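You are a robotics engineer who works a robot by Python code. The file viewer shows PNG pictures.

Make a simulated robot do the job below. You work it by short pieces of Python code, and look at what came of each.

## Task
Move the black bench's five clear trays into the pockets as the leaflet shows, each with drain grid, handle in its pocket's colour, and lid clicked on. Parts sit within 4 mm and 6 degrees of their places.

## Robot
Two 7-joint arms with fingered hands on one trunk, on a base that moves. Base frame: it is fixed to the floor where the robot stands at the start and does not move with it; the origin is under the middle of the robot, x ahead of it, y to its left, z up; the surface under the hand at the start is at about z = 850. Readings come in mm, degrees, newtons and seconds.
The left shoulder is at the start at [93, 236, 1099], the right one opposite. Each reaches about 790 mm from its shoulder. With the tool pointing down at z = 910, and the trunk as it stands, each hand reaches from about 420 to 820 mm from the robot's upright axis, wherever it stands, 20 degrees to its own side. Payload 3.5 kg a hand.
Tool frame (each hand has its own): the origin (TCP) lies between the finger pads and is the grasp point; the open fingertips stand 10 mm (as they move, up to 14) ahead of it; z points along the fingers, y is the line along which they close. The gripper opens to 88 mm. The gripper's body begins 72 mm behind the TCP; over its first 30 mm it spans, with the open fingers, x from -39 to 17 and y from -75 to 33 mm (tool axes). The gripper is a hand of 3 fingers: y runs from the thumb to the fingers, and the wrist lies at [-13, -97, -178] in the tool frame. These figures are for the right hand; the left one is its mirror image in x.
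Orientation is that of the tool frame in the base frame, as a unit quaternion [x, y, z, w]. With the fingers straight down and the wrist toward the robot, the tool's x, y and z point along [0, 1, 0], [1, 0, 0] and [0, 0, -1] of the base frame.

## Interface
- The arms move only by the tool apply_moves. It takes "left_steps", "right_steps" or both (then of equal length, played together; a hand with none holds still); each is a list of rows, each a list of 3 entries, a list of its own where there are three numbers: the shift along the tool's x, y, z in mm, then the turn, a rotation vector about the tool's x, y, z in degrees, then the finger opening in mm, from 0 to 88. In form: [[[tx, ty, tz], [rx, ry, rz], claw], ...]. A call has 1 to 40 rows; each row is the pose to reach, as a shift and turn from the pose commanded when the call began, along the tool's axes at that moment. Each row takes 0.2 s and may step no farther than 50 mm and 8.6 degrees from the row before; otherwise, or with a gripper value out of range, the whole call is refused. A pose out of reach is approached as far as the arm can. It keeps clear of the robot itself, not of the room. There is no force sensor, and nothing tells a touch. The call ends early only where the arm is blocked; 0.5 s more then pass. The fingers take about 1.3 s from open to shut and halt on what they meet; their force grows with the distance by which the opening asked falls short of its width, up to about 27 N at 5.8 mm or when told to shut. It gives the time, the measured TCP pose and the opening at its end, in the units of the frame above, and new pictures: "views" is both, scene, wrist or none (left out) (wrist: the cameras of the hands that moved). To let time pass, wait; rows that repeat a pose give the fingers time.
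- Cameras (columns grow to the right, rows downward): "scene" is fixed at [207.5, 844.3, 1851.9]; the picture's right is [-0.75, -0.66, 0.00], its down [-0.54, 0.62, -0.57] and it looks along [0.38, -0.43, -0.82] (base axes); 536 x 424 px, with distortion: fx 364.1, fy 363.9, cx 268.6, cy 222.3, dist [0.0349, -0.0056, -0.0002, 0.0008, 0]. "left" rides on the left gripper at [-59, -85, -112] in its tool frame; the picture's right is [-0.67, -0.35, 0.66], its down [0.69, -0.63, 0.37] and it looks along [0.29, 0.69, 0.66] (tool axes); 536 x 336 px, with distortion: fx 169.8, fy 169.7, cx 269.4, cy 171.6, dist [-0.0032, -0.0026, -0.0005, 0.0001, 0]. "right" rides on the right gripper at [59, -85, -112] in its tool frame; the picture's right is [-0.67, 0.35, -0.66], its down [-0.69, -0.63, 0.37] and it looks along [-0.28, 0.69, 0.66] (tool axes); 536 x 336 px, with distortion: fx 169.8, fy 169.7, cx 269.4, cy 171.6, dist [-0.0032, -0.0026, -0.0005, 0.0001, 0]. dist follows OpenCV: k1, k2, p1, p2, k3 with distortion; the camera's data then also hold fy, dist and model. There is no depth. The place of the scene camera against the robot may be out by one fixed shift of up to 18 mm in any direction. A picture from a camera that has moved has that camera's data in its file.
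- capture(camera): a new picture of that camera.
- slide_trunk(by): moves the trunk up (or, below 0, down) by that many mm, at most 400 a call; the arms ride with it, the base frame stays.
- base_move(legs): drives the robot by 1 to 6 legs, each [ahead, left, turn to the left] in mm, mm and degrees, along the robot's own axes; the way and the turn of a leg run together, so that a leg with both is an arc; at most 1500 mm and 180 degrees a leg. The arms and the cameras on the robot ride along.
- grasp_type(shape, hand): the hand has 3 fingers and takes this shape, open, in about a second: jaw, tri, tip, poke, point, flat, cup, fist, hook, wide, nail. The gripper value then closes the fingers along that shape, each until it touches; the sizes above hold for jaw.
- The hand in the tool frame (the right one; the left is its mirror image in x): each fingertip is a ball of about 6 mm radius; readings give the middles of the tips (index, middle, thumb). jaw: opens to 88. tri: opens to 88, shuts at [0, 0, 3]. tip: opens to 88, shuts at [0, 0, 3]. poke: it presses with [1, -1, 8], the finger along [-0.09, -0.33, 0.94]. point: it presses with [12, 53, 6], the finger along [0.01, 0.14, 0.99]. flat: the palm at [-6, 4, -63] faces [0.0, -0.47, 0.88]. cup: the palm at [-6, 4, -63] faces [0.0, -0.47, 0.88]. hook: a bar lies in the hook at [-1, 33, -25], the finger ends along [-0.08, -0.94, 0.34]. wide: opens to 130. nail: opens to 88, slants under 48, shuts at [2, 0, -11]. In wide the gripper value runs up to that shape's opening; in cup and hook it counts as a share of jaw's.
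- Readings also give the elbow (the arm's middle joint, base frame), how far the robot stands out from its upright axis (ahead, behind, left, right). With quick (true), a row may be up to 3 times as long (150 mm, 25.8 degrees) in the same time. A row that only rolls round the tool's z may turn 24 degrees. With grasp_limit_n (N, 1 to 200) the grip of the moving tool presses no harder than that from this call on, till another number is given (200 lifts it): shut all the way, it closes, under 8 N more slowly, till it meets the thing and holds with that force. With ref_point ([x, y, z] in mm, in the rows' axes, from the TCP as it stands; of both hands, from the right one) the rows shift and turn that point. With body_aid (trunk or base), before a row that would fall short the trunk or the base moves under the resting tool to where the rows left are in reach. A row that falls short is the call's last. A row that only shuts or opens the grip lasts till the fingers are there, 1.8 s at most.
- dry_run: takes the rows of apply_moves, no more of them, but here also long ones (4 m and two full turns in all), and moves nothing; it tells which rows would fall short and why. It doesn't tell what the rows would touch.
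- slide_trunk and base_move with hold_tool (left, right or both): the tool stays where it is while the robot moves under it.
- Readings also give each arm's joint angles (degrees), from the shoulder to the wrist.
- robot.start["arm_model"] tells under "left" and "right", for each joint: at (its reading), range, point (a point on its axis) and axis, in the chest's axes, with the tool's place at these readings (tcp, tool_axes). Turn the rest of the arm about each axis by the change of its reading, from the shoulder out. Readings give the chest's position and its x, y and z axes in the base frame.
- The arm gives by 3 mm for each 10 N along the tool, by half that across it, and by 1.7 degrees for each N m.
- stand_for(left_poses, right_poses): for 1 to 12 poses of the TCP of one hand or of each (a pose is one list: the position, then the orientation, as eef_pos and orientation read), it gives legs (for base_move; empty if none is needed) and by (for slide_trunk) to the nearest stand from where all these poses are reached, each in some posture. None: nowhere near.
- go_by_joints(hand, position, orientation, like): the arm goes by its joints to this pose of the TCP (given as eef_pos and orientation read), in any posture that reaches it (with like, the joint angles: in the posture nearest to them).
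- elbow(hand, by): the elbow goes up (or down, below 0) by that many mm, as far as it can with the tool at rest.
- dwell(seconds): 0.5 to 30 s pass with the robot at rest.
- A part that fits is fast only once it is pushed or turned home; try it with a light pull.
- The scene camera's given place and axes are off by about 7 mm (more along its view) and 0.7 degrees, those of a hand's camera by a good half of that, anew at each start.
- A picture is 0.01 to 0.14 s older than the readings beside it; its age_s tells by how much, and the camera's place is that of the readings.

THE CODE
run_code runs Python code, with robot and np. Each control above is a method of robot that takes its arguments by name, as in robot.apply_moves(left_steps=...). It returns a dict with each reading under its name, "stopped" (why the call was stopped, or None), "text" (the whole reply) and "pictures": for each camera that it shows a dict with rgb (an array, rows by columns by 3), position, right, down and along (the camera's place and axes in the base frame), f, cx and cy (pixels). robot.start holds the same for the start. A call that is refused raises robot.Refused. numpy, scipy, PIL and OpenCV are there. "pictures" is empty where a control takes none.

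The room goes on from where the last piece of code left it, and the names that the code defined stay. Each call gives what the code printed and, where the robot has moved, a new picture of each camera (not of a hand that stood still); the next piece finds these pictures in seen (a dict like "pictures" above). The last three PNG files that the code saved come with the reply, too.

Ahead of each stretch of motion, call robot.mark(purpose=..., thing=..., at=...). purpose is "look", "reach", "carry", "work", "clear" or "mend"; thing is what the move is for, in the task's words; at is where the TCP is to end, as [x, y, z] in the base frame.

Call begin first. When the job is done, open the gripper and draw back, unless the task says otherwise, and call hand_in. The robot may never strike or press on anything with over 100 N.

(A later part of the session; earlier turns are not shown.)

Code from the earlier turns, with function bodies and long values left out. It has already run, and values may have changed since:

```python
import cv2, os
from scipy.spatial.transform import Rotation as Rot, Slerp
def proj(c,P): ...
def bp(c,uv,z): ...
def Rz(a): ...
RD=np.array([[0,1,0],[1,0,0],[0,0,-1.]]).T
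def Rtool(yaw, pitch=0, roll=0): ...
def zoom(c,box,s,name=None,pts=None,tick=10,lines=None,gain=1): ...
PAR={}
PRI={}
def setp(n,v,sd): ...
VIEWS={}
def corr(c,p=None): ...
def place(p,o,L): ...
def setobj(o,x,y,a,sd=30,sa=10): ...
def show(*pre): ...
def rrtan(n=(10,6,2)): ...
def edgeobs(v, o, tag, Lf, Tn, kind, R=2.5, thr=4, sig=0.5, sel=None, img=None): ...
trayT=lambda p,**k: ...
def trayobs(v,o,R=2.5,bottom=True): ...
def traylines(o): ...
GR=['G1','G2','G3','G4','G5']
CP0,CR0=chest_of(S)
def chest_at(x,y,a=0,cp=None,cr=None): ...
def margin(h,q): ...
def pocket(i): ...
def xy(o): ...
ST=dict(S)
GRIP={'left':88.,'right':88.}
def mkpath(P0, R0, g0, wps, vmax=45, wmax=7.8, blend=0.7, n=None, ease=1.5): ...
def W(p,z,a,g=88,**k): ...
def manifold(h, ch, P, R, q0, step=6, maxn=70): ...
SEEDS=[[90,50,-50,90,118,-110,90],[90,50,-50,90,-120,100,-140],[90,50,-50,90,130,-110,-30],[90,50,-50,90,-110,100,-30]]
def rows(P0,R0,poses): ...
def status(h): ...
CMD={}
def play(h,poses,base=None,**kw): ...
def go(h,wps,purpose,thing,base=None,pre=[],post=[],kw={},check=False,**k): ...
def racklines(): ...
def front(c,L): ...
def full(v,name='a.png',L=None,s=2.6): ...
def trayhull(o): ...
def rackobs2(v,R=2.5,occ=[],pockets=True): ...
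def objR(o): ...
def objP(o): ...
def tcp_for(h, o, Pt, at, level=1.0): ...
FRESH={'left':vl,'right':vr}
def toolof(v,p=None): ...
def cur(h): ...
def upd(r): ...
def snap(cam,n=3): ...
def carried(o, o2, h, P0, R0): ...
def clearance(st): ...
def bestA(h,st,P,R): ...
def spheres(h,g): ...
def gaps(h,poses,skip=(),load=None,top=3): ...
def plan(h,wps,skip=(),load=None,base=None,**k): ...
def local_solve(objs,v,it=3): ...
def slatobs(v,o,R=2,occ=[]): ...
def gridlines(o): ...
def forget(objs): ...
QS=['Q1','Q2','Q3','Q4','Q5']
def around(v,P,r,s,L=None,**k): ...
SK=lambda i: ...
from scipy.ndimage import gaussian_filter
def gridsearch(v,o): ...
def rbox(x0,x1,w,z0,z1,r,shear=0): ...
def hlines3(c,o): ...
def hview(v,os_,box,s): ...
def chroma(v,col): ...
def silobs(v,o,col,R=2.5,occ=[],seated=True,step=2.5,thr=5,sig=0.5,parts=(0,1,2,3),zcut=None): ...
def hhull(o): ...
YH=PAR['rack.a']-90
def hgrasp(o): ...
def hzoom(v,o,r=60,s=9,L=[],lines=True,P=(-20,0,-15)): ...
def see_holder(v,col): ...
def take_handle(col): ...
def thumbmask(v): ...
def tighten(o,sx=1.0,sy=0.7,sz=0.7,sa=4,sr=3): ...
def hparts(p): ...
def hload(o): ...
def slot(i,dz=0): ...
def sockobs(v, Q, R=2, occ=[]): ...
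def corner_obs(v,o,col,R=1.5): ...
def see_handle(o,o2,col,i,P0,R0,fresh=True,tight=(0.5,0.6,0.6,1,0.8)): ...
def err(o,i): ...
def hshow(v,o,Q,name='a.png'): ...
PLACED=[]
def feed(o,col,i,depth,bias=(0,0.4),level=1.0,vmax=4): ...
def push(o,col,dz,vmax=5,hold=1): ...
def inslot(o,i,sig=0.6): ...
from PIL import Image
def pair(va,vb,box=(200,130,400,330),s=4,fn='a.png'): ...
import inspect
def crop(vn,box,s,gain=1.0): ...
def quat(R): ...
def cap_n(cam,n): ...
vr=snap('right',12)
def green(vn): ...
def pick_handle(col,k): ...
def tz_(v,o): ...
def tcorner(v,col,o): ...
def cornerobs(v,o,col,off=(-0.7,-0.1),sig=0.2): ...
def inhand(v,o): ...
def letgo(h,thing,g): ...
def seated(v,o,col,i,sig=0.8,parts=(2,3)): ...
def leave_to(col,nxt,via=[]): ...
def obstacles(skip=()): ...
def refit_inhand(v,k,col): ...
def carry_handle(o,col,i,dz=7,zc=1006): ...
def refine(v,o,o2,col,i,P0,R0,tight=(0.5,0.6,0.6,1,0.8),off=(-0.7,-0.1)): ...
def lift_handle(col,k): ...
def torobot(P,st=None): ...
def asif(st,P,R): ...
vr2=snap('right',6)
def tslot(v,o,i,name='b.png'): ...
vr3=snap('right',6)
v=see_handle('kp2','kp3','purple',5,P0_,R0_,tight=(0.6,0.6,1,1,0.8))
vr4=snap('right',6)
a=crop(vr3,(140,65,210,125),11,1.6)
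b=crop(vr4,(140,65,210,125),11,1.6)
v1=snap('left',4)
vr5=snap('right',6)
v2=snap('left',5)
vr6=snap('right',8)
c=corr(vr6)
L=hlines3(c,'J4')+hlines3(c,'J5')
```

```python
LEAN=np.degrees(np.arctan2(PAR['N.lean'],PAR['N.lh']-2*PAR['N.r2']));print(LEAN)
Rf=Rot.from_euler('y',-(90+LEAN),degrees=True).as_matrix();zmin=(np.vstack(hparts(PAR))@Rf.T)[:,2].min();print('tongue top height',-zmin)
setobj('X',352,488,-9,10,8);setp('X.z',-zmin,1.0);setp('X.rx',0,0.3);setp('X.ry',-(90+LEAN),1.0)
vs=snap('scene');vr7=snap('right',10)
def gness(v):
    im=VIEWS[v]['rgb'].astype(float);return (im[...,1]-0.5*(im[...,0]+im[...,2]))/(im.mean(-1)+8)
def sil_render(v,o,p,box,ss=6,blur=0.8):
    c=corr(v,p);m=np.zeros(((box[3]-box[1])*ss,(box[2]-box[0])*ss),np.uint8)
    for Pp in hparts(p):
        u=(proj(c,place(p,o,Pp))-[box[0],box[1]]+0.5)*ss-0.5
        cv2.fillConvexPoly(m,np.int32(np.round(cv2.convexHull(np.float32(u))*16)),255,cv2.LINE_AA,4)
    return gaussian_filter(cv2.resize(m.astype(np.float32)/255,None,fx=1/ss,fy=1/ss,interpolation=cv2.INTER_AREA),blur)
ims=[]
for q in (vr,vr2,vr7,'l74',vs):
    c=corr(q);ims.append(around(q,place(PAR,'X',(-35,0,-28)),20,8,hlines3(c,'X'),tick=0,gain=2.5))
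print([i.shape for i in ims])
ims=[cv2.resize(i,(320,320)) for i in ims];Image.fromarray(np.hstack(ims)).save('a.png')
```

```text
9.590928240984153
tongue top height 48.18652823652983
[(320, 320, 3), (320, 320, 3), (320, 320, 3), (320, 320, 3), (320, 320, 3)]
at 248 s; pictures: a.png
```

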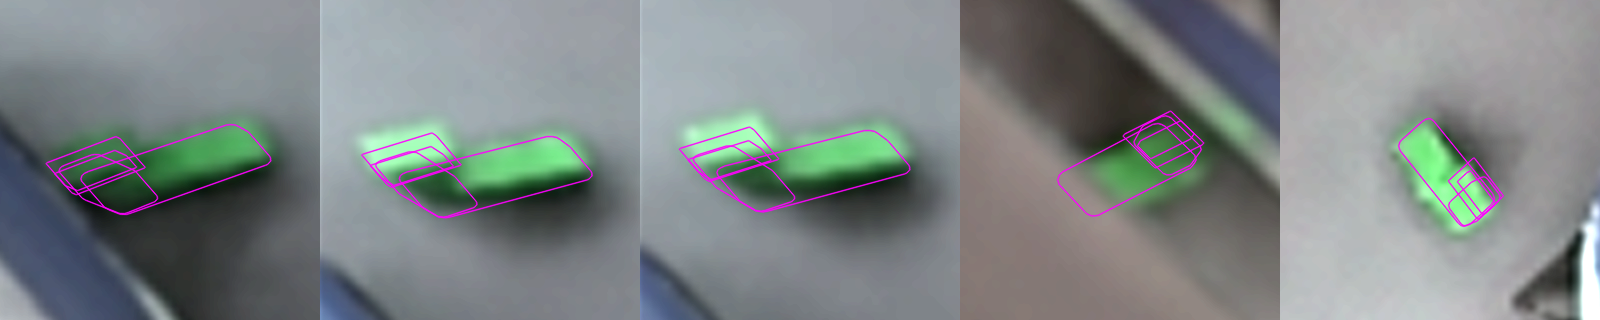

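```python
PAR['X.x']=354;PAR['X.y']=492;PAR['X.a']=-10
SM=np.array([(PAR['S.xf']+PAR['S.xb'])/2,0,PAR['S.zs']])
def Rtt(b):
    z=np.array([-np.cos(np.radians(b)),0,-np.sin(np.radians(b))]);y=np.array([0,-1.,0]);return np.array([np.cross(y,z),y,z]).T
def tray_on_tongue(d):
    R=objR('X');return place(PAR,'X',[0,0,-26+d])-R@SM,R
GP=np.array([56,0,42.])
def tool_for(Pt,Rt,b,gp=GP): return Pt+Rt@gp,Rt@Rtt(b)
print(CP0,np.array(ST['chest position']),torobot(ST['chest position']),ST['trunk travel left (down, up)'])
for b in (0,10,20):
  for d in (-15,21):
    P,R=tool_for(*tray_on_tongue(d),b);print(b,d,'TCP',P.round(),'wrist',(P+R@[13,-97,-178]).round(),'cam',(P+R@[-59,-85,-112]).round())
def sols(h,st,P,R,dz=0,step=8):
    ch=chest_at(*st);ch=(ch[0]+[0,0,dz],ch[1]);out=[]
    for s in SEEDS+[[0,0,0,40,0,-60,0],[0,0,60,40,60,-60,0],[0,0,-60,40,-60,60,0],[0,0,-60,40,100,-60,0]]:
        for q,pts in manifold(h,ch,P,R,s,step=step,maxn=25):
            out.append((margin(h,q),q,pts))
    return out
for st in ((67,360,-8),(60,385,-15),(25,440,-30),(20,520,-50),(25,680,-90)):
  for b in (0,10):
    P,R=tool_for(*tray_on_tongue(-10),b);S=sols('left',st,P,R,-175)
    S=[s for s in S if s[0]>0 and s[1][5]<0]
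    if not S: print(st,b,'none');continue
    m,q,pts=max(S,key=lambda s:s[0]);print(st,b,len(S),'m%.0f'%m,q.round().tolist(),'elbow',torobot(pts[3],st).round(),'wrist',torobot(pts[5],st).round(),'cam',torobot(P+R@[-59,-85,-112],st).round())
```

```text
[3.6600e+01 6.0000e-01 1.0939e+03] [ 102.1  355.5 1094.6] [3.50301468e+01 1.37159191e-01 1.09460000e+03] [-175.0, 280.0]
0 -15 TCP [390. 486. 194.] wrist [390. 584. 371.] cam [329. 583. 294.]
0 21 TCP [355. 492. 188.] wrist [355. 590. 365.] cam [294. 589. 288.]
10 -15 TCP [390. 486. 194.] wrist [360. 589. 366.] cam [313. 586. 279.]
10 21 TCP [355. 492. 188.] wrist [325. 596. 360.] cam [278. 592. 273.]
20 -15 TCP [390. 486. 194.] wrist [331. 594. 355.] cam [300. 588. 262.]
20 21 TCP [355. 492. 188.] wrist [297. 601. 349.] cam [265. 594. 256.]
(67, 360, -8) 0 183 m31 [23.0, 18.0, -51.0, 33.0, 125.0, -37.0, -130.0] elbow [157. 302. 626.] wrist [284. 267. 371.] cam [224. 257. 293.]
(67, 360, -8) 10 109 m31 [13.0, 8.0, -10.0, 37.0, 95.0, -45.0, -141.0] elbow [108. 272. 612.] wrist [253. 268. 365.] cam [207. 258. 279.]
(60, 385, -15) 0 168 m37 [18.0, 19.0, -45.0, 39.0, 119.0, -33.0, -127.0] elbow [131. 315. 623.] wrist [262. 277. 371.] cam [204. 260. 293.]
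(60, 385, -15) 10 72 m31 [9.0, 10.0, -16.0, 41.0, 101.0, -39.0, -141.0] elbow [ 87. 284. 613.] wrist [232. 275. 365.] cam [188. 259. 279.]
(25, 440, -30) 0 111 m40 [12.0, 20.0, -35.0, 42.0, 120.0, -29.0, -126.0] elbow [104. 326. 623.] wrist [240. 306. 370.] cam [187. 274. 293.]
(25, 440, -30) 10 83 m32 [5.0, 9.0, -7.0, 43.0, 103.0, -34.0, -140.0] elbow [ 66. 284. 613.] wrist [211. 295. 365.] cam [172. 268. 279.]
(20, 520, -50) 0 80 m42 [2.0, 19.0, -24.0, 48.0, 121.0, -21.0, -127.0] elbow [ 49. 328. 623.] wrist [185. 321. 370.] cam [147. 274. 293.]
(20, 520, -50) 10 118 m44 [14.0, 31.0, -74.0, 50.0, -92.0, -28.0, 128.0] elbow [103. 367. 638.] wrist [162. 302. 365.] cam [134. 263. 279.]
(25, 680, -90) 0 72 m32 [-10.0, 9.0, 7.0, 50.0, 131.0, -17.0, -135.0] elbow [-15. 293. 627.] wrist [ 95. 360. 370.] cam [ 96. 299. 293.]
(25, 680, -90) 10 34 m46 [-6.0, 24.0, -35.0, 51.0, -92.0, -28.0, 126.0] elbow [  2. 348. 638.] wrist [ 90. 330. 365.] cam [ 94. 283. 279.]
at 248 s; pictures: none, as the robot has not moved
```

```python
import time
t0=time.time()
for st in (np.array([67,360,-8.]),np.array([75,520,-15.]),np.array([90,640,-20.]),np.array([150,780,-25.]),np.array([160,780,-45.]),np.array([200,850,-10.])):
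  for b in (10,20):
    P,R=tool_for(objP('Q1'),objR('Q1'),b);S=sols('left',st,P,R,0,step=10)
    S=[s for s in S if s[0]>0 and s[2][3][2]>980]
    o=[]
    for br in (-1,1):
        T=[s for s in S if s[1][5]*br>0]
        if T: m,q,pts=max(T,key=lambda s:s[0]);o.append(('m%.0f'%m,q.round().astype(int).tolist(),pts[3].round().astype(int).tolist()))
    print(st,'clr %.0f'%clearance(st),b,P.round(),(P+R@[13,-97,-178]).round(),o)
print(time.time()-t0)
```

```text
[ 67. 360.  -8.] clr 141 10 [658. 468. 913.] [843. 549. 931.] []
[ 67. 360.  -8.] clr 141 20 [658. 468. 913.] [838. 550. 962.] []
[ 75. 520. -15.] clr 130 10 [658. 468. 913.] [843. 549. 931.] []
[ 75. 520. -15.] clr 130 20 [658. 468. 913.] [838. 550. 962.] []
[ 90. 640. -20.] clr 115 10 [658. 468. 913.] [843. 549. 931.] []
[ 90. 640. -20.] clr 115 20 [658. 468. 913.] [838. 550. 962.] []
[150. 780. -25.] clr 59 10 [658. 468. 913.] [843. 549. 931.] []
[150. 780. -25.] clr 59 20 [658. 468. 913.] [838. 550. 962.] []
[160. 780. -45.] clr 39 10 [658. 468. 913.] [843. 549. 931.] [('m27', [83, 38, -90, 29, -137, -114, 10], [653, 741, 1028]), ('m27', [78, 37, -69, 29, -51, 114, 120], [651, 747, 1013])]
[160. 780. -45.] clr 39 20 [658. 468. 913.] [838. 550. 962.] [('m34', [93, 43, -113, 41, -130, -102, -7], [665, 749, 1077]), ('m39', [86, 44, -91, 41, -32, 100, 118], [669, 763, 1054])]
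[200. 850. -10.] clr 42 10 [658. 468. 913.] [843. 549. 931.] []
[200. 850. -10.] clr 42 20 [658. 468. 913.] [838. 550. 962.] []
6.335569381713867
at 248 s; pictures: none, as the robot has not moved
```

```python
S0=np.array(ST['robot x, y, heading']);print(S0,ST['right_joint angles'],ST['right_elbow'])
def showsol(h,st,P,R,dz=0,emin=-1e9,near=None,tag=''):
    S=[s for s in sols(h,st,P,R,dz,step=10) if s[0]>0 and s[2][3][2]>emin and s[1][5]<0]
    if not S: print(tag,h,'none');return
    m,q,pts=max(S,key=lambda s:s[0]-(0 if near is None else 0.15*np.abs(s[1]-near).sum()));print(tag,h,P.round(),'m%.0f'%m,q.round().astype(int).tolist(),'elbow',pts[3].round().astype(int).tolist(),'wrist',pts[5].round().astype(int).tolist());return q
GR_=np.array([-8,0,55.6]);RR=Rtool(90)   # right grasp in the tray frame
qn=np.array(ST['right_joint angles'])
showsol('right',S0,place(PAR,'Q1',GR_),objR('Q1')@RR,emin=1030,near=qn,tag='Q1')
showsol('right',S0,place(PAR,'Q1',GR_+[0,0,70]),objR('Q1')@RR,emin=1030,near=qn,tag='Q1+70')
def tray_pose(c,yaw,pit):
    R=Rz(yaw)@Rot.from_euler('y',-pit,degrees=True).as_matrix();return np.array(c,float)-R@[0,0,35],R
for c,yaw in (((540,400,1075),-8),((560,380,1075),-8),((520,420,1075),10),((560,420,1075),15)):
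  for pit in (62,80):
    Pt,Rt=tray_pose(c,yaw,pit);print(c,yaw,pit)
    showsol('right',S0,Pt+Rt@GR_,Rt@RR,emin=980,near=qn,tag='   ')
    showsol('left',S0,*tool_for(Pt,Rt,10),emin=980,near=np.array([70,60,-40,110,130,-85,0]),tag='   ')
```

```text
[ 67.4 360.3  -8.1] [-4.9, 78.1, 64.1, 114.7, 139.9, -125.2, 48.8] [52.6, -183.8, 1049.2]
Q1 right [594. 474. 927.] m35 [100, 12, -66, 60, 120, -72, -9] elbow [430, 144, 1086] wrist [599, 376, 1105]
Q1+70 right [594. 474. 997.] m36 [107, 13, -63, 58, 126, -79, -6] elbow [429, 149, 1127] wrist [599, 376, 1175]
(540, 400, 1075) -8 62
    right [ 518.  403. 1078.] m19 [78, 9, -40, 125, 60, -120, 16] elbow [406, 119, 982] wrist [355, 328, 1172]
    left [ 560.  397. 1128.] m14 [147, 54, -133, 78, -149, -93, -36] elbow [401, 640, 1324] wrist [640, 484, 1293]
(540, 400, 1075) -8 80
    right [ 519.  403. 1071.] m14 [86, 22, -61, 130, 38, -106, 22] elbow [419, 69, 1032] wrist [334, 331, 1114]
    left [ 543.  400. 1131.] m12 [96, 60, -40, 96, 152, -107, 11] elbow [462, 711, 1154] wrist [569, 494, 1309]
(560, 380, 1075) -8 62
    right [ 538.  383. 1078.] m19 [77, 14, -38, 125, 60, -114, 11] elbow [406, 95, 982] wrist [375, 308, 1172]
    left [ 580.  377. 1128.] m0 [95, 41, -32, 70, 164, -135, 28] elbow [493, 626, 1125] wrist [660, 464, 1293]
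(560, 380, 1075) -8 80
    right [ 539.  383. 1071.] m14 [79, 24, -55, 130, 36, -100, 11] elbow [407, 52, 1002] wrist [354, 311, 1114]
    left [ 563.  380. 1131.] m15 [97, 55, -41, 90, 149, -109, 10] elbow [474, 685, 1152] wrist [589, 474, 1309]
(520, 420, 1075) 10 62
    right [ 498.  416. 1078.] m16 [77, 17, -38, 128, 67, -99, -2] elbow [407, 78, 988] wrist [366, 294, 1172]
    left [ 540.  423. 1128.] m7 [91, 63, -38, 95, 157, -107, 29] elbow [452, 733, 1141] wrist [589, 531, 1293]
(520, 420, 1075) 10 80
    right [ 499.  416. 1071.] m10 [75, 25, -51, 134, 38, -81, -5] elbow [397, 40, 984] wrist [345, 291, 1114]
    left [ 523.  420. 1131.] m21 [94, 69, -39, 109, 143, -98, 27] elbow [437, 751, 1162] wrist [518, 518, 1309]
(560, 420, 1075) 15 62
    right [ 539.  414. 1078.] m24 [76, 20, -36, 120, 70, -86, -18] elbow [404, 61, 988] wrist [418, 282, 1172]
    left [ 579.  425. 1128.] m11 [92, 61, -39, 87, 153, -108, 29] elbow [459, 721, 1141] wrist [619, 536, 1293]
(560, 420, 1075) 15 80
    right [ 539.  414. 1071.] m17 [75, 30, -49, 127, 42, -63, -18] elbow [393, 16, 992] wrist [397, 276, 1114]
    left [ 563.  421. 1131.] m25 [95, 66, -40, 102, 139, -100, 27] elbow [445, 739, 1159] wrist [550, 518, 1309]
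at 248 s; pictures: none, as the robot has not moved
```

```python
Pc,Rc=CMD['left'];show('F1.','Q1.')
hv=W(xy('F1'),968,PAR['F1.a']-90,30)
wps=[(Pc+[0,0,22],Rc,40),(Pc+[0,18,52],Rtool(YH),38),W((575,420),1000,YH,32),hv]
ps=plan('left',wps,base=CMD['left'],vmax=40)
go('left',wps,'mend','drain grid',base=CMD['left'],vmax=40,check=True)
v=snap('left',5)
def see_tray_grid(v,i,grid=True):
    Q=f'Q{i}';g=f'F{i}';forget([Q]+[g]*grid);PRI[Q+'.z']=(871.15,0.25)
    occ=sum([hhull(h_) for h_ in PLACED],[])
    for R_ in (3,2.5,2):
        rackobs2(v,2.5,[trayhull(t) for t in QS]+occ,pockets=False)
        if grid: slatobs(v,g,R_)
        trayobs(v,Q,R_)
        local_solve([Q]+[g]*grid,v)
    show(Q+'.',g+'.',v+'.');print('pocket',pocket(i).round(1))
see_tray_grid(v,1);c=corr(v);zoom(c,(110,30,430,336),4,'a.png',lines=front(c,gridlines('F1')+traylines('Q1')[1:2]),tick=0);print(ST['left_elbow'])
```

```text
F1. x=604.14(0.31) y=471.70(0.66) a=-6.94(0.47) z=874.07(1.19) rx=-0.62(0.91) ry=-0.55(1.01)
Q1. x=602.41(0.50) y=472.81(0.28) a=-4.98(0.24) z=871.23(0.22)
15 rows every row is in reach [('Q5s', (np.float64(6.6), 0, 4)), ('J5', (np.float64(6.6), 0, 8)), ('Q5', (np.float64(15.8), 0, 4))]
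left pos [603.  469.2 969. ] yaw -97.0 z-axis [ 0.006 -0.    -1.   ] gap 30.6 q [76, 68, -46, 96, 140, -90, -19] stopped None t 252.1
Q1. x=602.43(0.24) y=474.53(0.29) a=-5.04(0.18) z=871.17(0.23)
F1. x=602.55(0.32) y=473.74(0.48) a=-7.45(0.35) z=874.10(0.75) rx=-1.93(0.97) ry=-0.22(0.87)
l113. t0=-0.27(0.43) r0=0.00(0.10) t1=-0.18(0.36) r1=-0.07(0.09) t2=-0.47(0.28) r2=-0.03(0.10)
pocket [604.2 473.5 869.8]
[430.9, 770.0, 1089.2]
at 252 s; pictures: scene, left, a.png
```

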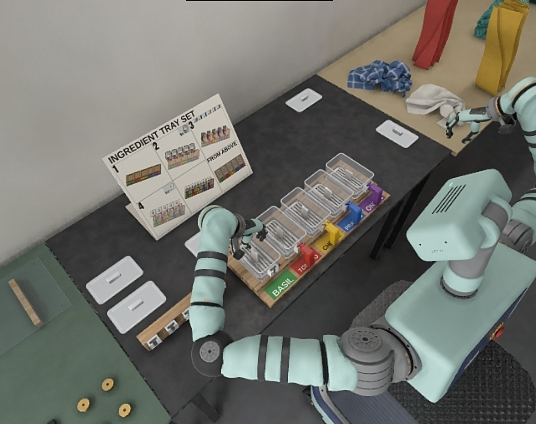

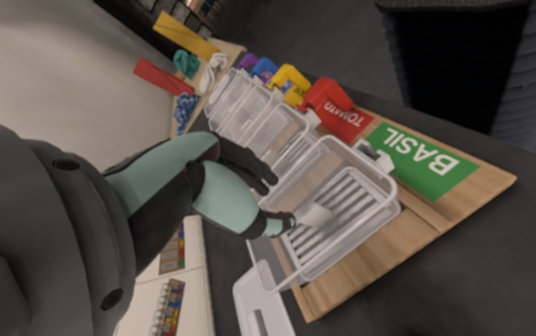

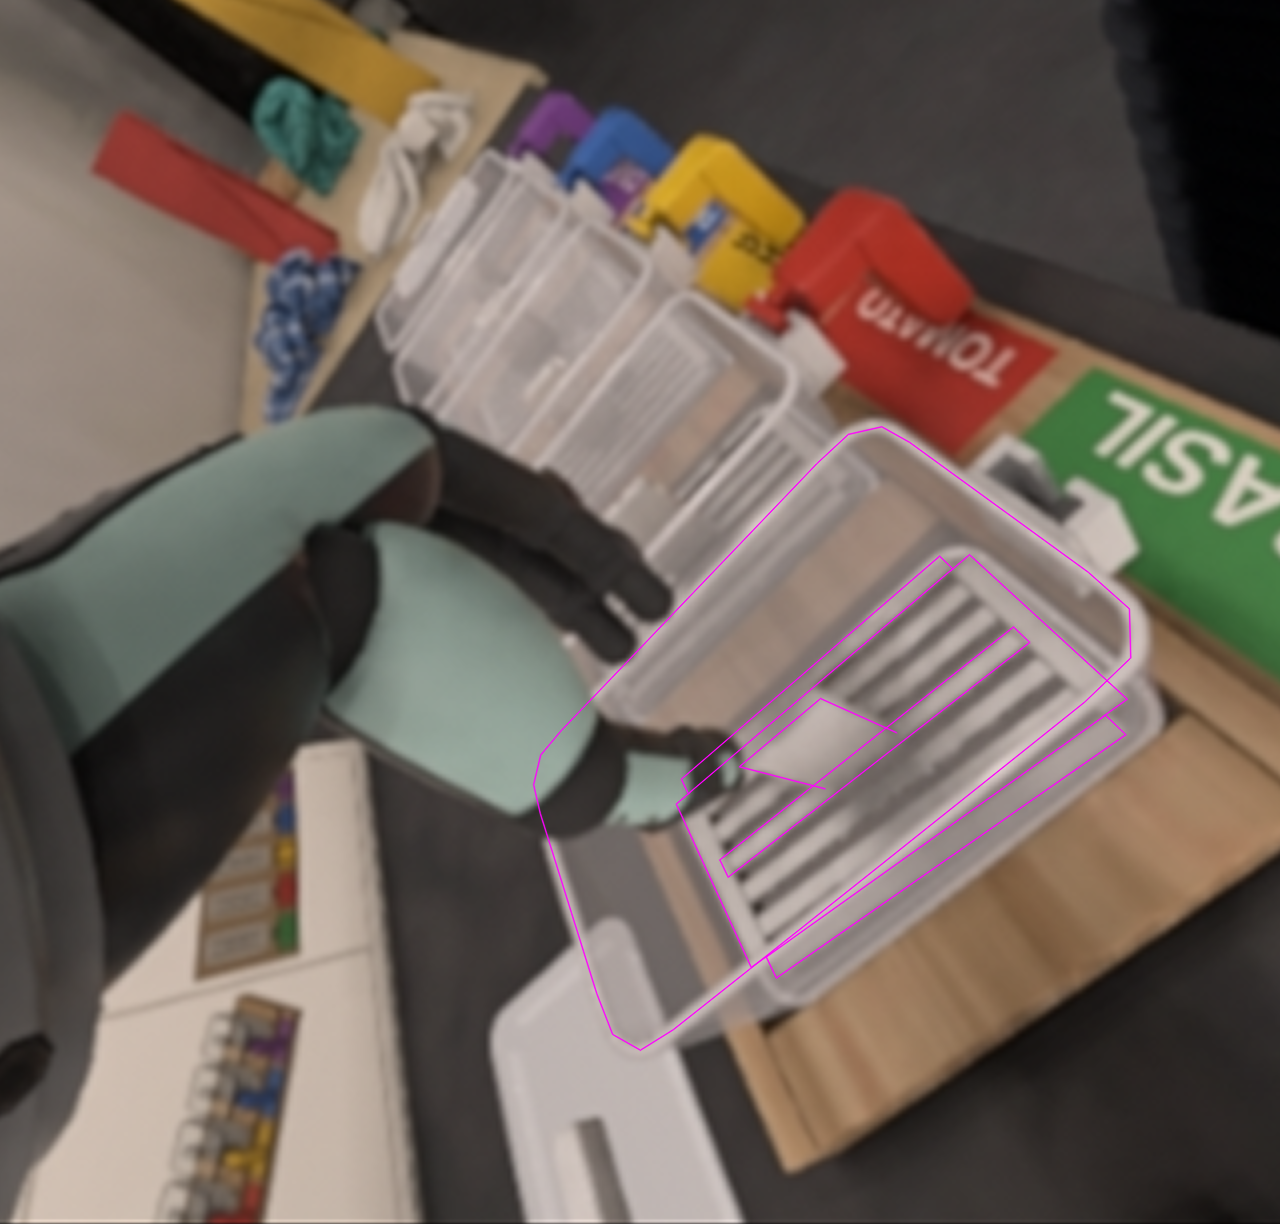

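```python
Rg=Rz(PAR['F1.a'])@Rot.from_euler('x',-5.5,degrees=True).as_matrix()@Rz(-90)@RD
Pg=np.r_[xy('F1'),874.3]-Rg@[1,-5,48.5];print(Pg.round(1),Rg[:,2].round(3))
go('left',[(Pg+[0,0,20],Rg,28),(Pg,Rg,26)],'mend','drain grid',post=[(Pg,Rg,0)],kw=dict(grasp_limit_n=20),vmax=22,check=True)
tips=np.array(ST['left_fingertips']);print(tips.tolist());assert 12<tips[0,1]-tips[2,1]<24
vg=snap('left',3)
go('left',[(Pg+[0,0,30],Rg,0)],'mend','drain grid',base=CMD['left'],vmax=10,ease=1.5)
v=snap('left',5);carried('F1','fa','left',*toolof(vg));forget(['Q1'])
for R_ in (3,2.5,2):
    rackobs2(v,2,[trayhull(t) for t in QS],pockets=False);slatobs(v,'fa',R_);edgeobs(v,'Q1','top',trayT,rrtan(),'ridge',2.5);local_solve(['fa','Q1'],v)
show('fa.','Q1.');c=corr(v);zoom(c,(110,30,430,336),3,'a.png',lines=front(c,gridlines('fa')+traylines('Q1')[1:2]),tick=0)
```

```text
[601.5 473.5 923.1] [-0.012 -0.095 -0.995]
left pos [601.5 473.7 921.6] yaw -97.0 z-axis [-0.014 -0.097 -0.995] gap 2.7 q [66, 67, -43, 96, 139, -83, -28] stopped None t 254.9
[[-4.7, 5.0, 2.6], [9.4, 4.0, 3.5], [-0.7, -9.3, 1.5]]
left pos [601.6 473.9 952.8] yaw -97.0 z-axis [-0.014 -0.097 -0.995] gap 1.5 q [69, 68, -43, 96, 142, -86, -25] stopped None t 256.3
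fa. x=598.29(0.49) y=468.83(0.49) a=-2.50(0.74) z=898.25(0.63) rx=-3.16(0.90) ry=-11.11(1.22)
Q1. x=602.52(0.27) y=475.25(0.30) a=-4.72(0.19) z=871.15(0.45)
at 256 s; pictures: scene, left, a.png
```

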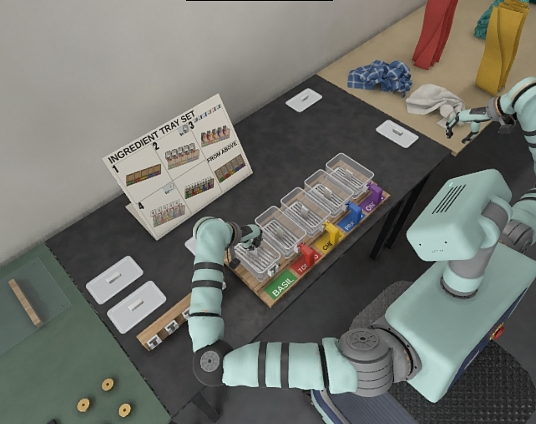

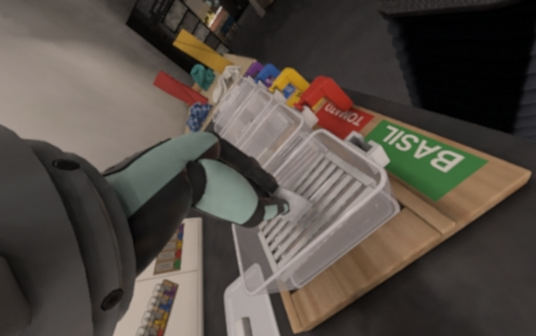

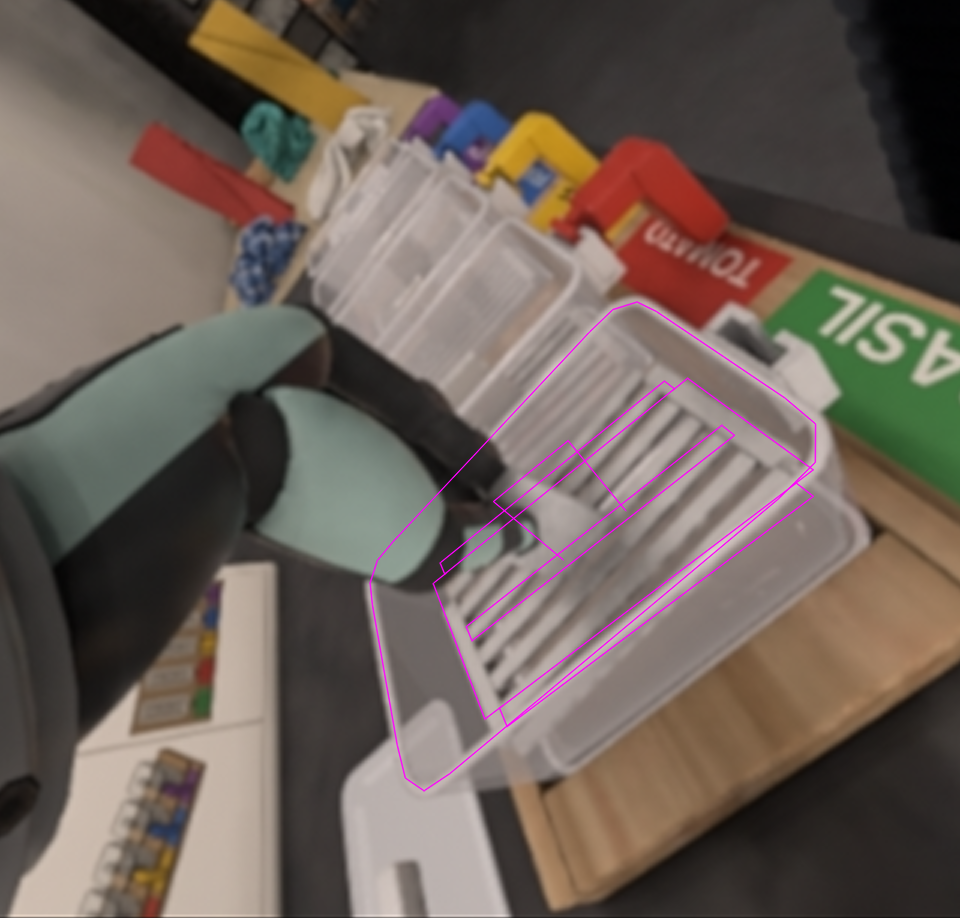

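```python
forget(['fa']);carried('F1','fa','left',*toolof(vg));tighten('fa',1.5,2,1,2,2);show('fa.')
c=corr(v);a=zoom(c,(200,100,420,300),3.5,lines=front(c,gridlines('fa')),tick=0)
for R_ in (2,2):
    slatobs(v,'fa',R_);local_solve(['fa'],v)
show('fa.');c=corr(v);b=zoom(c,(200,100,420,300),3.5,lines=front(c,gridlines('fa')),tick=0)
Image.fromarray(np.hstack([a,b])).save('a.png');pair(vg,v,(200,100,420,300),3,'b.png');print(ST['left_fingertips'])
```

```text
fa. x=602.23(0.49) y=473.32(0.49) a=-7.55(0.74) z=905.05(0.63) rx=-2.00(0.90) ry=-0.35(1.22)
fa. x=602.30(0.34) y=471.70(0.57) a=-8.81(0.55) z=903.33(0.72) rx=-3.60(0.92) ry=-0.45(0.78)
[[-3.5, 4.9, 3.0], [9.4, 4.0, 3.5], [-1.1, -8.7, 1.3]]
at 256 s; pictures: a.png, b.png
```

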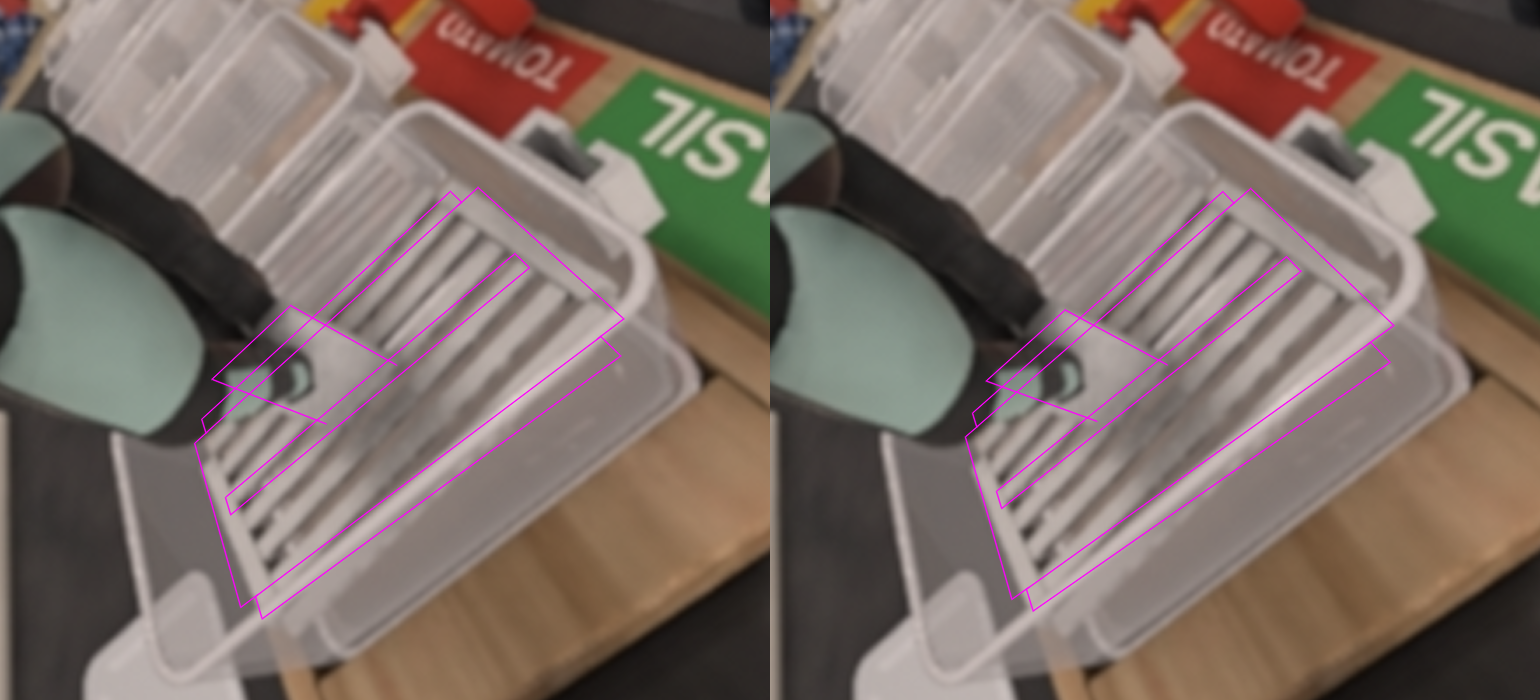

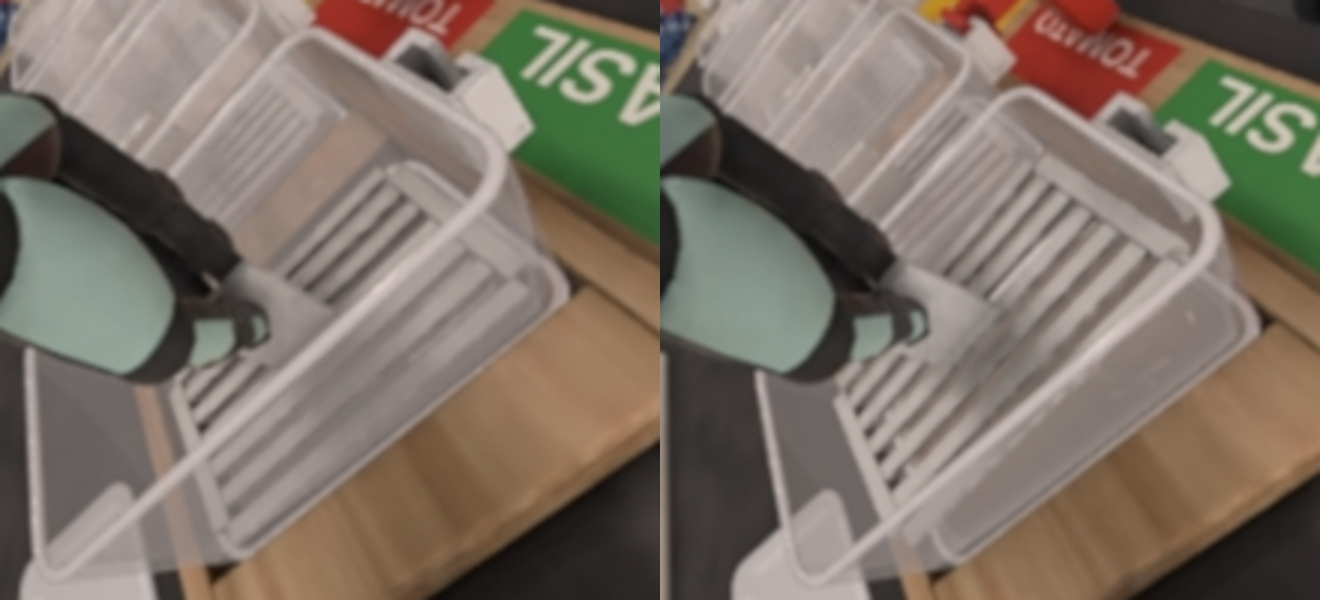

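```python
GR.remove('F1')
P0_,R0_=cur('left');Pe,Re=tcp_for('left','fa',[530,622,PAR['tz']+1.2],-4.4)
ld=(4,np.c_[(place(PAR,'fa',np.array([[x,y,z] for x in (-64.5,-30,0,30,64.5) for y in (-35,0,35) for z in (0,7)]))-P0_)@R0_,np.ones(30)])
wps=[(P0_+[0,1,45],R0_,0),(P0_+[-6,14,68],Re,0),(Pe+[8,-22,112],Re,0),(Pe+[0,0,50],Re,0),(Pe,Re,0)]
ps=plan('left',wps,load=ld,skip=('Q1','bench'),vmax=30,ease=2,blend=0.5);print(gaps('left',ps[3:],('bench',),ld,top=5),Pe.round(1))
for P,R,g in ps[:7]:
    q=P+ld[1][:,:3]@R.T;q=(q-objP('Q1'))@objR('Q1');print(q.min(0).round(1),q.max(0).round(1))
```

```text
13 rows every row is in reach [('holder', (np.float64(-1.0), 9, 38)), ('Q1s', (np.float64(6.7), 1, 20)), ('Q2', (np.float64(23.2), 0, 42))]
[('holder', (np.float64(-1.0), 6, 38)), ('Q1', (np.float64(26.5), 2, 30)), ('Q1s', (np.float64(33.1), 1, 18)), ('rack', (np.float64(38.5), 9, 24)), ('Q2', (np.float64(62.4), 0, 24))] [529.6 620.9 903.9]
[-66.8 -42.8  36.6] [66.9 36.5 49. ]
[-66.8 -42.3  58. ] [66.9 37.  70.4]
[-69.  -32.9  85.9] [62.5 42.  95.9]
[-79.2 -10.9  99.6] [ 50.1  59.8 106.6]
[-94.5  13.2  98.6] [ 34.9  83.9 105.6]
[-109.8   37.3   97.5] [ 19.6 108.  104.5]
[-125.1   61.3   96.5] [  4.3 132.1 103.5]
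at 256 s; pictures: scene
```

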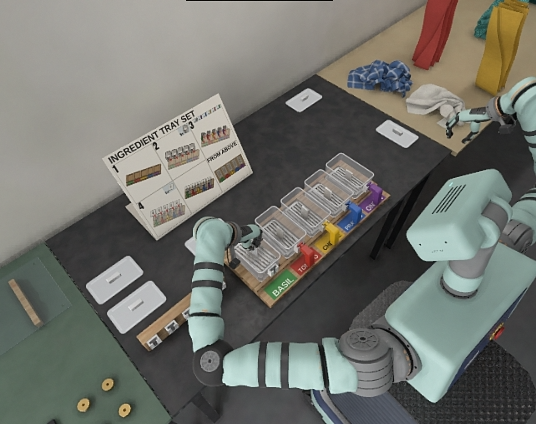

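```python
Pe,Re=tcp_for('left','fa',[522,622,PAR['tz']+1.2],-4.4)
wps=[(P0_+[0,3,20],R0_,0),(P0_+[0,4,48],R0_,0),(P0_+[-6,16,68],Re,0),(Pe+[8,-22,108],Re,0),(Pe+[0,0,50],Re,0),(Pe,Re,0)]
go('left',wps,'mend','drain grid',vmax=30,ease=2,blend=0.5,check=True)
v=snap('left',5);carried('fa','fb','left',P0_,R0_);tighten('fb',1.5,2,1,2,2);show('fb.')
for R_ in (2,2):
    rackobs2(v,2,[trayhull(t) for t in QS],pockets=False);slatobs(v,'fb',R_);local_solve(['fb'],v)
show('fb.','Q1.');c=corr(v);zoom(c,(110,30,430,336),3,'a.png',lines=front(c,gridlines('fb')+traylines('Q1')[1:2]),tick=0);print(ST['left_elbow'])
```

```text
left pos [522.6 623.6 905.6] yaw -93.1 z-axis [-0.011 -0.038 -0.999] gap 1.5 q [43, 99, -39, 111, 154, -71, -52] stopped None t 259.4
fb. x=523.02(-1.00) y=623.94(-1.00) a=-4.68(-1.00) z=854.95(-1.00) rx=0.02(-1.00) ry=-0.01(-1.00)
fb. x=523.47(0.40) y=624.22(0.60) a=-3.40(0.48) z=854.59(0.71) rx=0.77(0.82) ry=-0.26(0.81)
Q1. x=602.52(0.27) y=475.25(0.30) a=-4.72(0.19) z=871.15(0.45)
[297.4, 867.7, 1136.4]
at 259 s; pictures: scene, left, a.png
```

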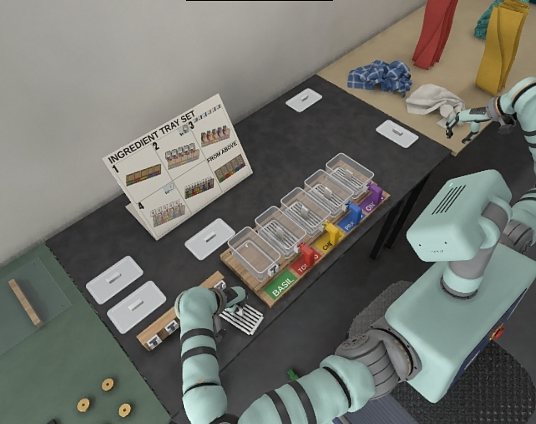

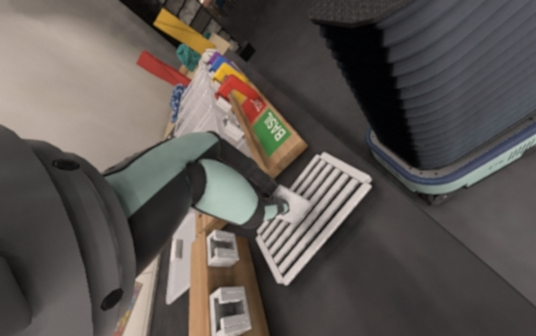

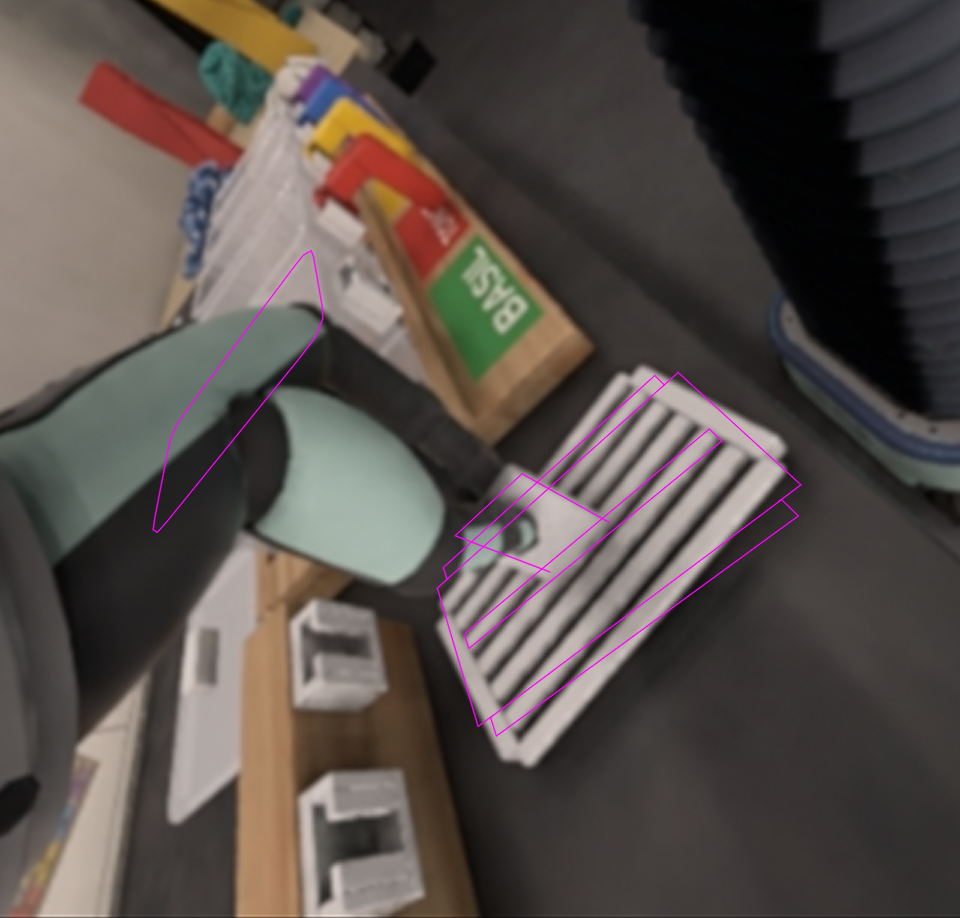

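```python
uv=np.array([(638,366),(787,447),(528,768),(437,625)])/3+[110,30]-0.33
print(bp(corr(v),uv,859.5).round())
Pq=bp(corr(v),uv,859.5);d=(Pq[2]+Pq[3])/2-(Pq[0]+Pq[1])/2
forget(['fb']);PAR['fb.a']=np.degrees(np.arctan2(d[1],d[0]));PAR['fb.x'],PAR['fb.y']=523,623;tighten('fb',4,4,2,4,3)
for R_ in (3,2.5,2,2):
    slatobs(v,'fb',R_);local_solve(['fb'],v)
show('fb.');c=corr(v);zoom(c,(210,110,410,310),4,'a.png',lines=front(c,gridlines('fb')),tick=0);print(ST['left_fingertips'])
```

```text
[[465. 584. 860.]
 [455. 645. 860.]
 [578. 667. 860.]
 [594. 605. 860.]]
fb. x=522.80(0.36) y=626.27(0.61) a=8.92(0.41) z=857.59(0.65) rx=0.61(0.53) ry=-0.19(0.68)
[[-2.8, 5.1, 3.1], [9.5, 3.2, 2.2], [-1.1, -8.7, 1.3]]
at 259 s; pictures: a.png
```

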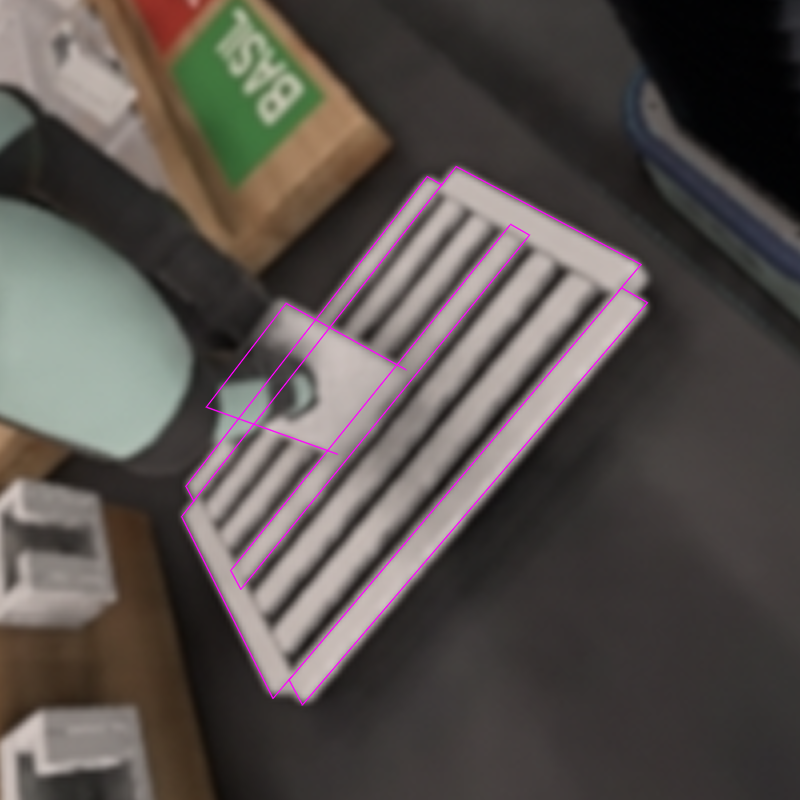

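```python
Pc,Rc=CMD['left'];Pd=Pc+[0,0,-3.5]
go('left',[(Pd,Rc,0)],'mend','drain grid',base=CMD['left'],vmax=5,ease=1)
robot.mark(purpose='mend',thing='drain grid',at=[float(x) for x in Pd.round(1)])
play('left',[(Pd,Rc,30)],CMD['left']);status('left')
setobj('F0',*xy('fb'),PAR['fb.a'],4,4);GR.append('F0')
def play2(pl,pr,bl=None,br=None,**kw):
    n=max(len(pl),len(pr));pl=list(pl)+[pl[-1]]*(n-len(pl));pr=list(pr)+[pr[-1]]*(n-len(pr));assert n<=40
    bl=bl or cur('left');br=br or cur('right')
    r=upd(robot.apply_moves(left_steps=rows(*bl,pl),right_steps=rows(*br,pr),**kw))
    for h,p in (('left',pl),('right',pr)): GRIP[h]=p[-1][2];CMD[h]=(p[-1][0],p[-1][1]);status(h)
    if r['stopped']: print('STOPPED',r['text'])
    return r
def dry2(pl,pr,bl=None,br=None):
    n=max(len(pl),len(pr));pl=list(pl)+[pl[-1]]*(n-len(pl));pr=list(pr)+[pr[-1]]*(n-len(pr))
    cl=lambda p:[(a,b,min(c_,88)) for a,b,c_ in p]
    r=robot.dry_run(left_steps=rows(*(bl or cur('left')),cl(pl)),right_steps=rows(*(br or cur('right')),cl(pr)));return r['text']
FRESH['right']=None
RQ=objR('Q1')@RR;PQ=place(PAR,'Q1',GR_)
pr=mkpath(*cur('right'),100,[W((470,60),1075,35,100),W((570,370),1030,78,100),(PQ+[0,0,52],RQ,104)])
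pl=mkpath(Pd,Rc,30,[(Pd+[0,0,35],Rc,30),W((540,690),1120,-78,30)],n=len(pr)//2)
print(len(pl),len(pr),dry2(pl,pr,CMD['left']),gaps('right',pr),gaps('left',pl[1:]))
```

```text
left pos [522.8 620.9 901.3] yaw -93.1 z-axis [-0.011 -0.038 -0.999] gap 1.1 q [43, 99, -39, 111, 153, -71, -52] stopped None t 260.1
left pos [522.8 621.  901.6] yaw -93.1 z-axis [-0.011 -0.038 -0.999] gap 29.5 q [43, 99, -39, 111, 153, -71, -52] stopped None t 261.7
9 18 left hand would fall short: row 8, 9, 10, 11, 12, 13, 14, 15, 16, 17, 18 (row 8: joint 5 at its end (1 is at the shoulder); short by 31.0 mm and 2.0 degrees; another posture of the arm reaches the last pose; with body_aid the robot looks for a place from which the rows are in reach)
left fingertips at the last pose, as now bent (base frame): [[541.0, 669.0, 1117.0], [554.0, 672.0, 1117.0], [537.0, 712.0, 1117.0]]
right fingertips at the last pose, as now bent (base frame): [[592.0, 497.0, 976.0], [606.0, 496.0, 976.0], [593.0, 455.0, 977.0]] [('Q2', (np.float64(30.2), 17, 8)), ('Q1', (np.float64(31.9), 17, 0)), ('F2f', (np.float64(57.9), 16, 8))] [('holder', (np.float64(21.6), 0, 4)), ('F0f', (np.float64(27.3), 0, 8)), ('Q1', (np.float64(61.0), 0, 6))]
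at 262 s; pictures: scene, left
```

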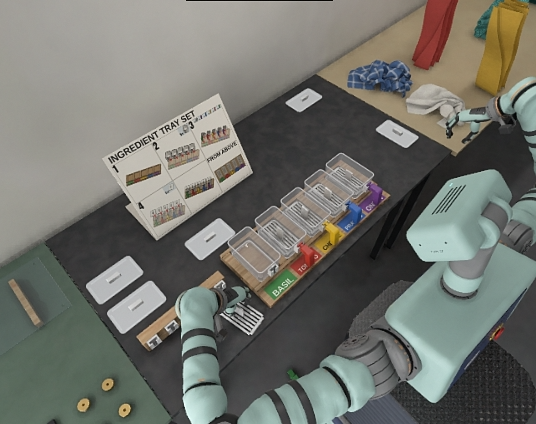

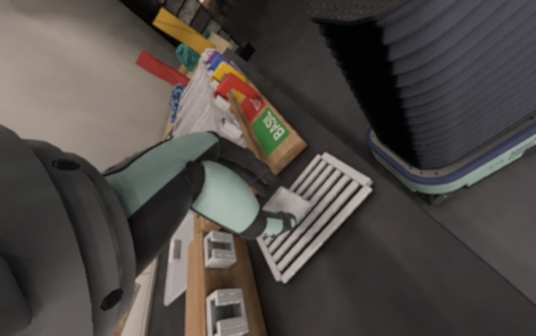

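```python
def short(t): return ' | '.join(l[:170] for l in t.split('\n') if 'fingertips' not in l)
for c_,yaw in (((560,420,1065),15),((550,430,1055),25),((560,440,1050),35)):
    Pt,Rt=tray_pose(c_,yaw,80);Ph,Rh=tool_for(Pt,Rt,10)
    Pt2,Rt2=tray_pose(c_,yaw,62);Ph2,Rh2=tool_for(Pt2,Rt2,10)
    pl=[(Pd+[0,0,35],Rc,30),W((540,620),1020,-70,30),W((545,610),1110,yaw-90+10,30),(Ph+[0,20,55],Rh,30),(Ph,Rh,30),(Ph2,Rh2,30)]
    pr=[W((470,60),1075,35,80),W((570,370),1030,78,80),(PQ+[0,0,52],RQ,80),(PQ,RQ,80),(PQ+[0,0,80],RQ,80),(Pt+Rt@GR_,Rt@RR,80),(Pt2+Rt2@GR_,Rt2@RR,80)]
    pl2=[pl[0],pl[1],pl[2],pl[2],pl[2],pl[2],pl[3],pl[4],pl[5]];pr2=pr[:6]+[pr[5],pr[5],pr[6]]
    print(c_,yaw,short(dry2(pl2,pr2,CMD['left'])))
```

```text
(560, 420, 1065) 15 every row is in reach
(550, 430, 1055) 25 every row is in reach
(560, 440, 1050) 35 every row is in reach
at 262 s; pictures: scene
```

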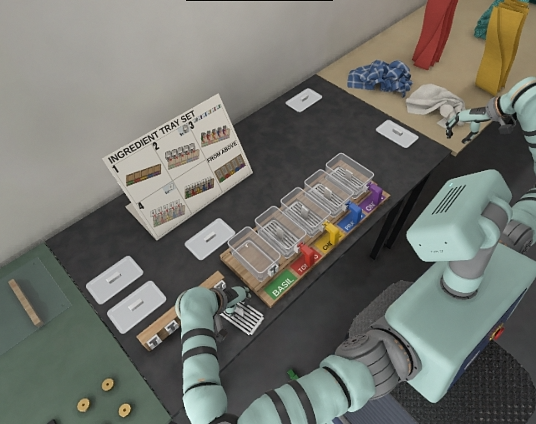

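```python
robot.mark(purpose='mend',thing='clear tray',at=[float(x) for x in (PQ+[0,0,52]).round(1)])
upd(robot.grasp_type(shape='wide',hand='right'));GRIP['right']=130;print(ST['right_finger_gap'],ST['right_fingertips'])
pr=mkpath(*cur('right'),128,[W((470,60),1075,35,118),W((570,370),1030,78,108),(PQ+[0,0,52],RQ,104)])
pl=mkpath(Pd,Rc,30,[(Pd+[0,0,35],Rc,30),W((540,625),1020,-72,30),W((545,625),1130,-62,30)],n=11)
t=short(dry2(pl,pr,CMD['left']));print(t);assert 'every row' in t
play2(pl,pr,CMD['left'])
upd(robot.grasp_type(shape='wide',hand='left'));GRIP['left']=130
v=snap('right',5);forget(['Q1']);PRI['Q1.z']=(871.15,0.25)
occ=sum([hhull(h_) for h_ in PLACED],[])
for R_ in (3,2.5,2):
    rackobs2(v,2.5,[trayhull(t) for t in QS]+occ,pockets=False);trayobs(v,'Q1',R_);local_solve(['Q1'],v)
show('Q1.',v+'.');print(ST['right_elbow'],ST['right_fingertips'],ST['left_fingertips']);full(v,L=racklines()+traylines('Q1'))
```

```text
128.2 [[5.0, 68.9, -12.7], [-9.4, 69.6, -10.5], [-1.0, -69.9, -11.1]]
every row is in reach
left pos [ 545.8  625.9 1131. ] yaw -62.3 z-axis [-0.002 -0.    -1.   ] gap 29.9 q [69, 104, -26, 104, 157, -95, 7] stopped None t 266.4
right pos [ 520.9  214.3 1055.3] yaw 56.3 z-axis [-0.001 -0.002 -1.   ] gap 112.4 q [-57, 146, 91, 104, 136, -60, 10] stopped None t 266.4
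Q1. x=603.17(0.41) y=474.97(0.64) a=-4.28(0.49) z=871.13(0.24)
r117. t0=-0.47(0.46) r0=0.02(0.07) t1=-0.00(0.47) r1=0.04(0.08) t2=0.07(0.33) r2=0.05(0.07)
[270.9, -83.1, 1227.7] [[6.0, 62.3, -5.1], [-8.7, 62.4, -4.2], [-0.1, -62.7, -6.3]] [[-5.5, 68.9, -11.9], [8.2, 69.3, -9.6], [-0.1, -70.3, -11.9]]
at 267 s; pictures: scene, right, left, a.png
```

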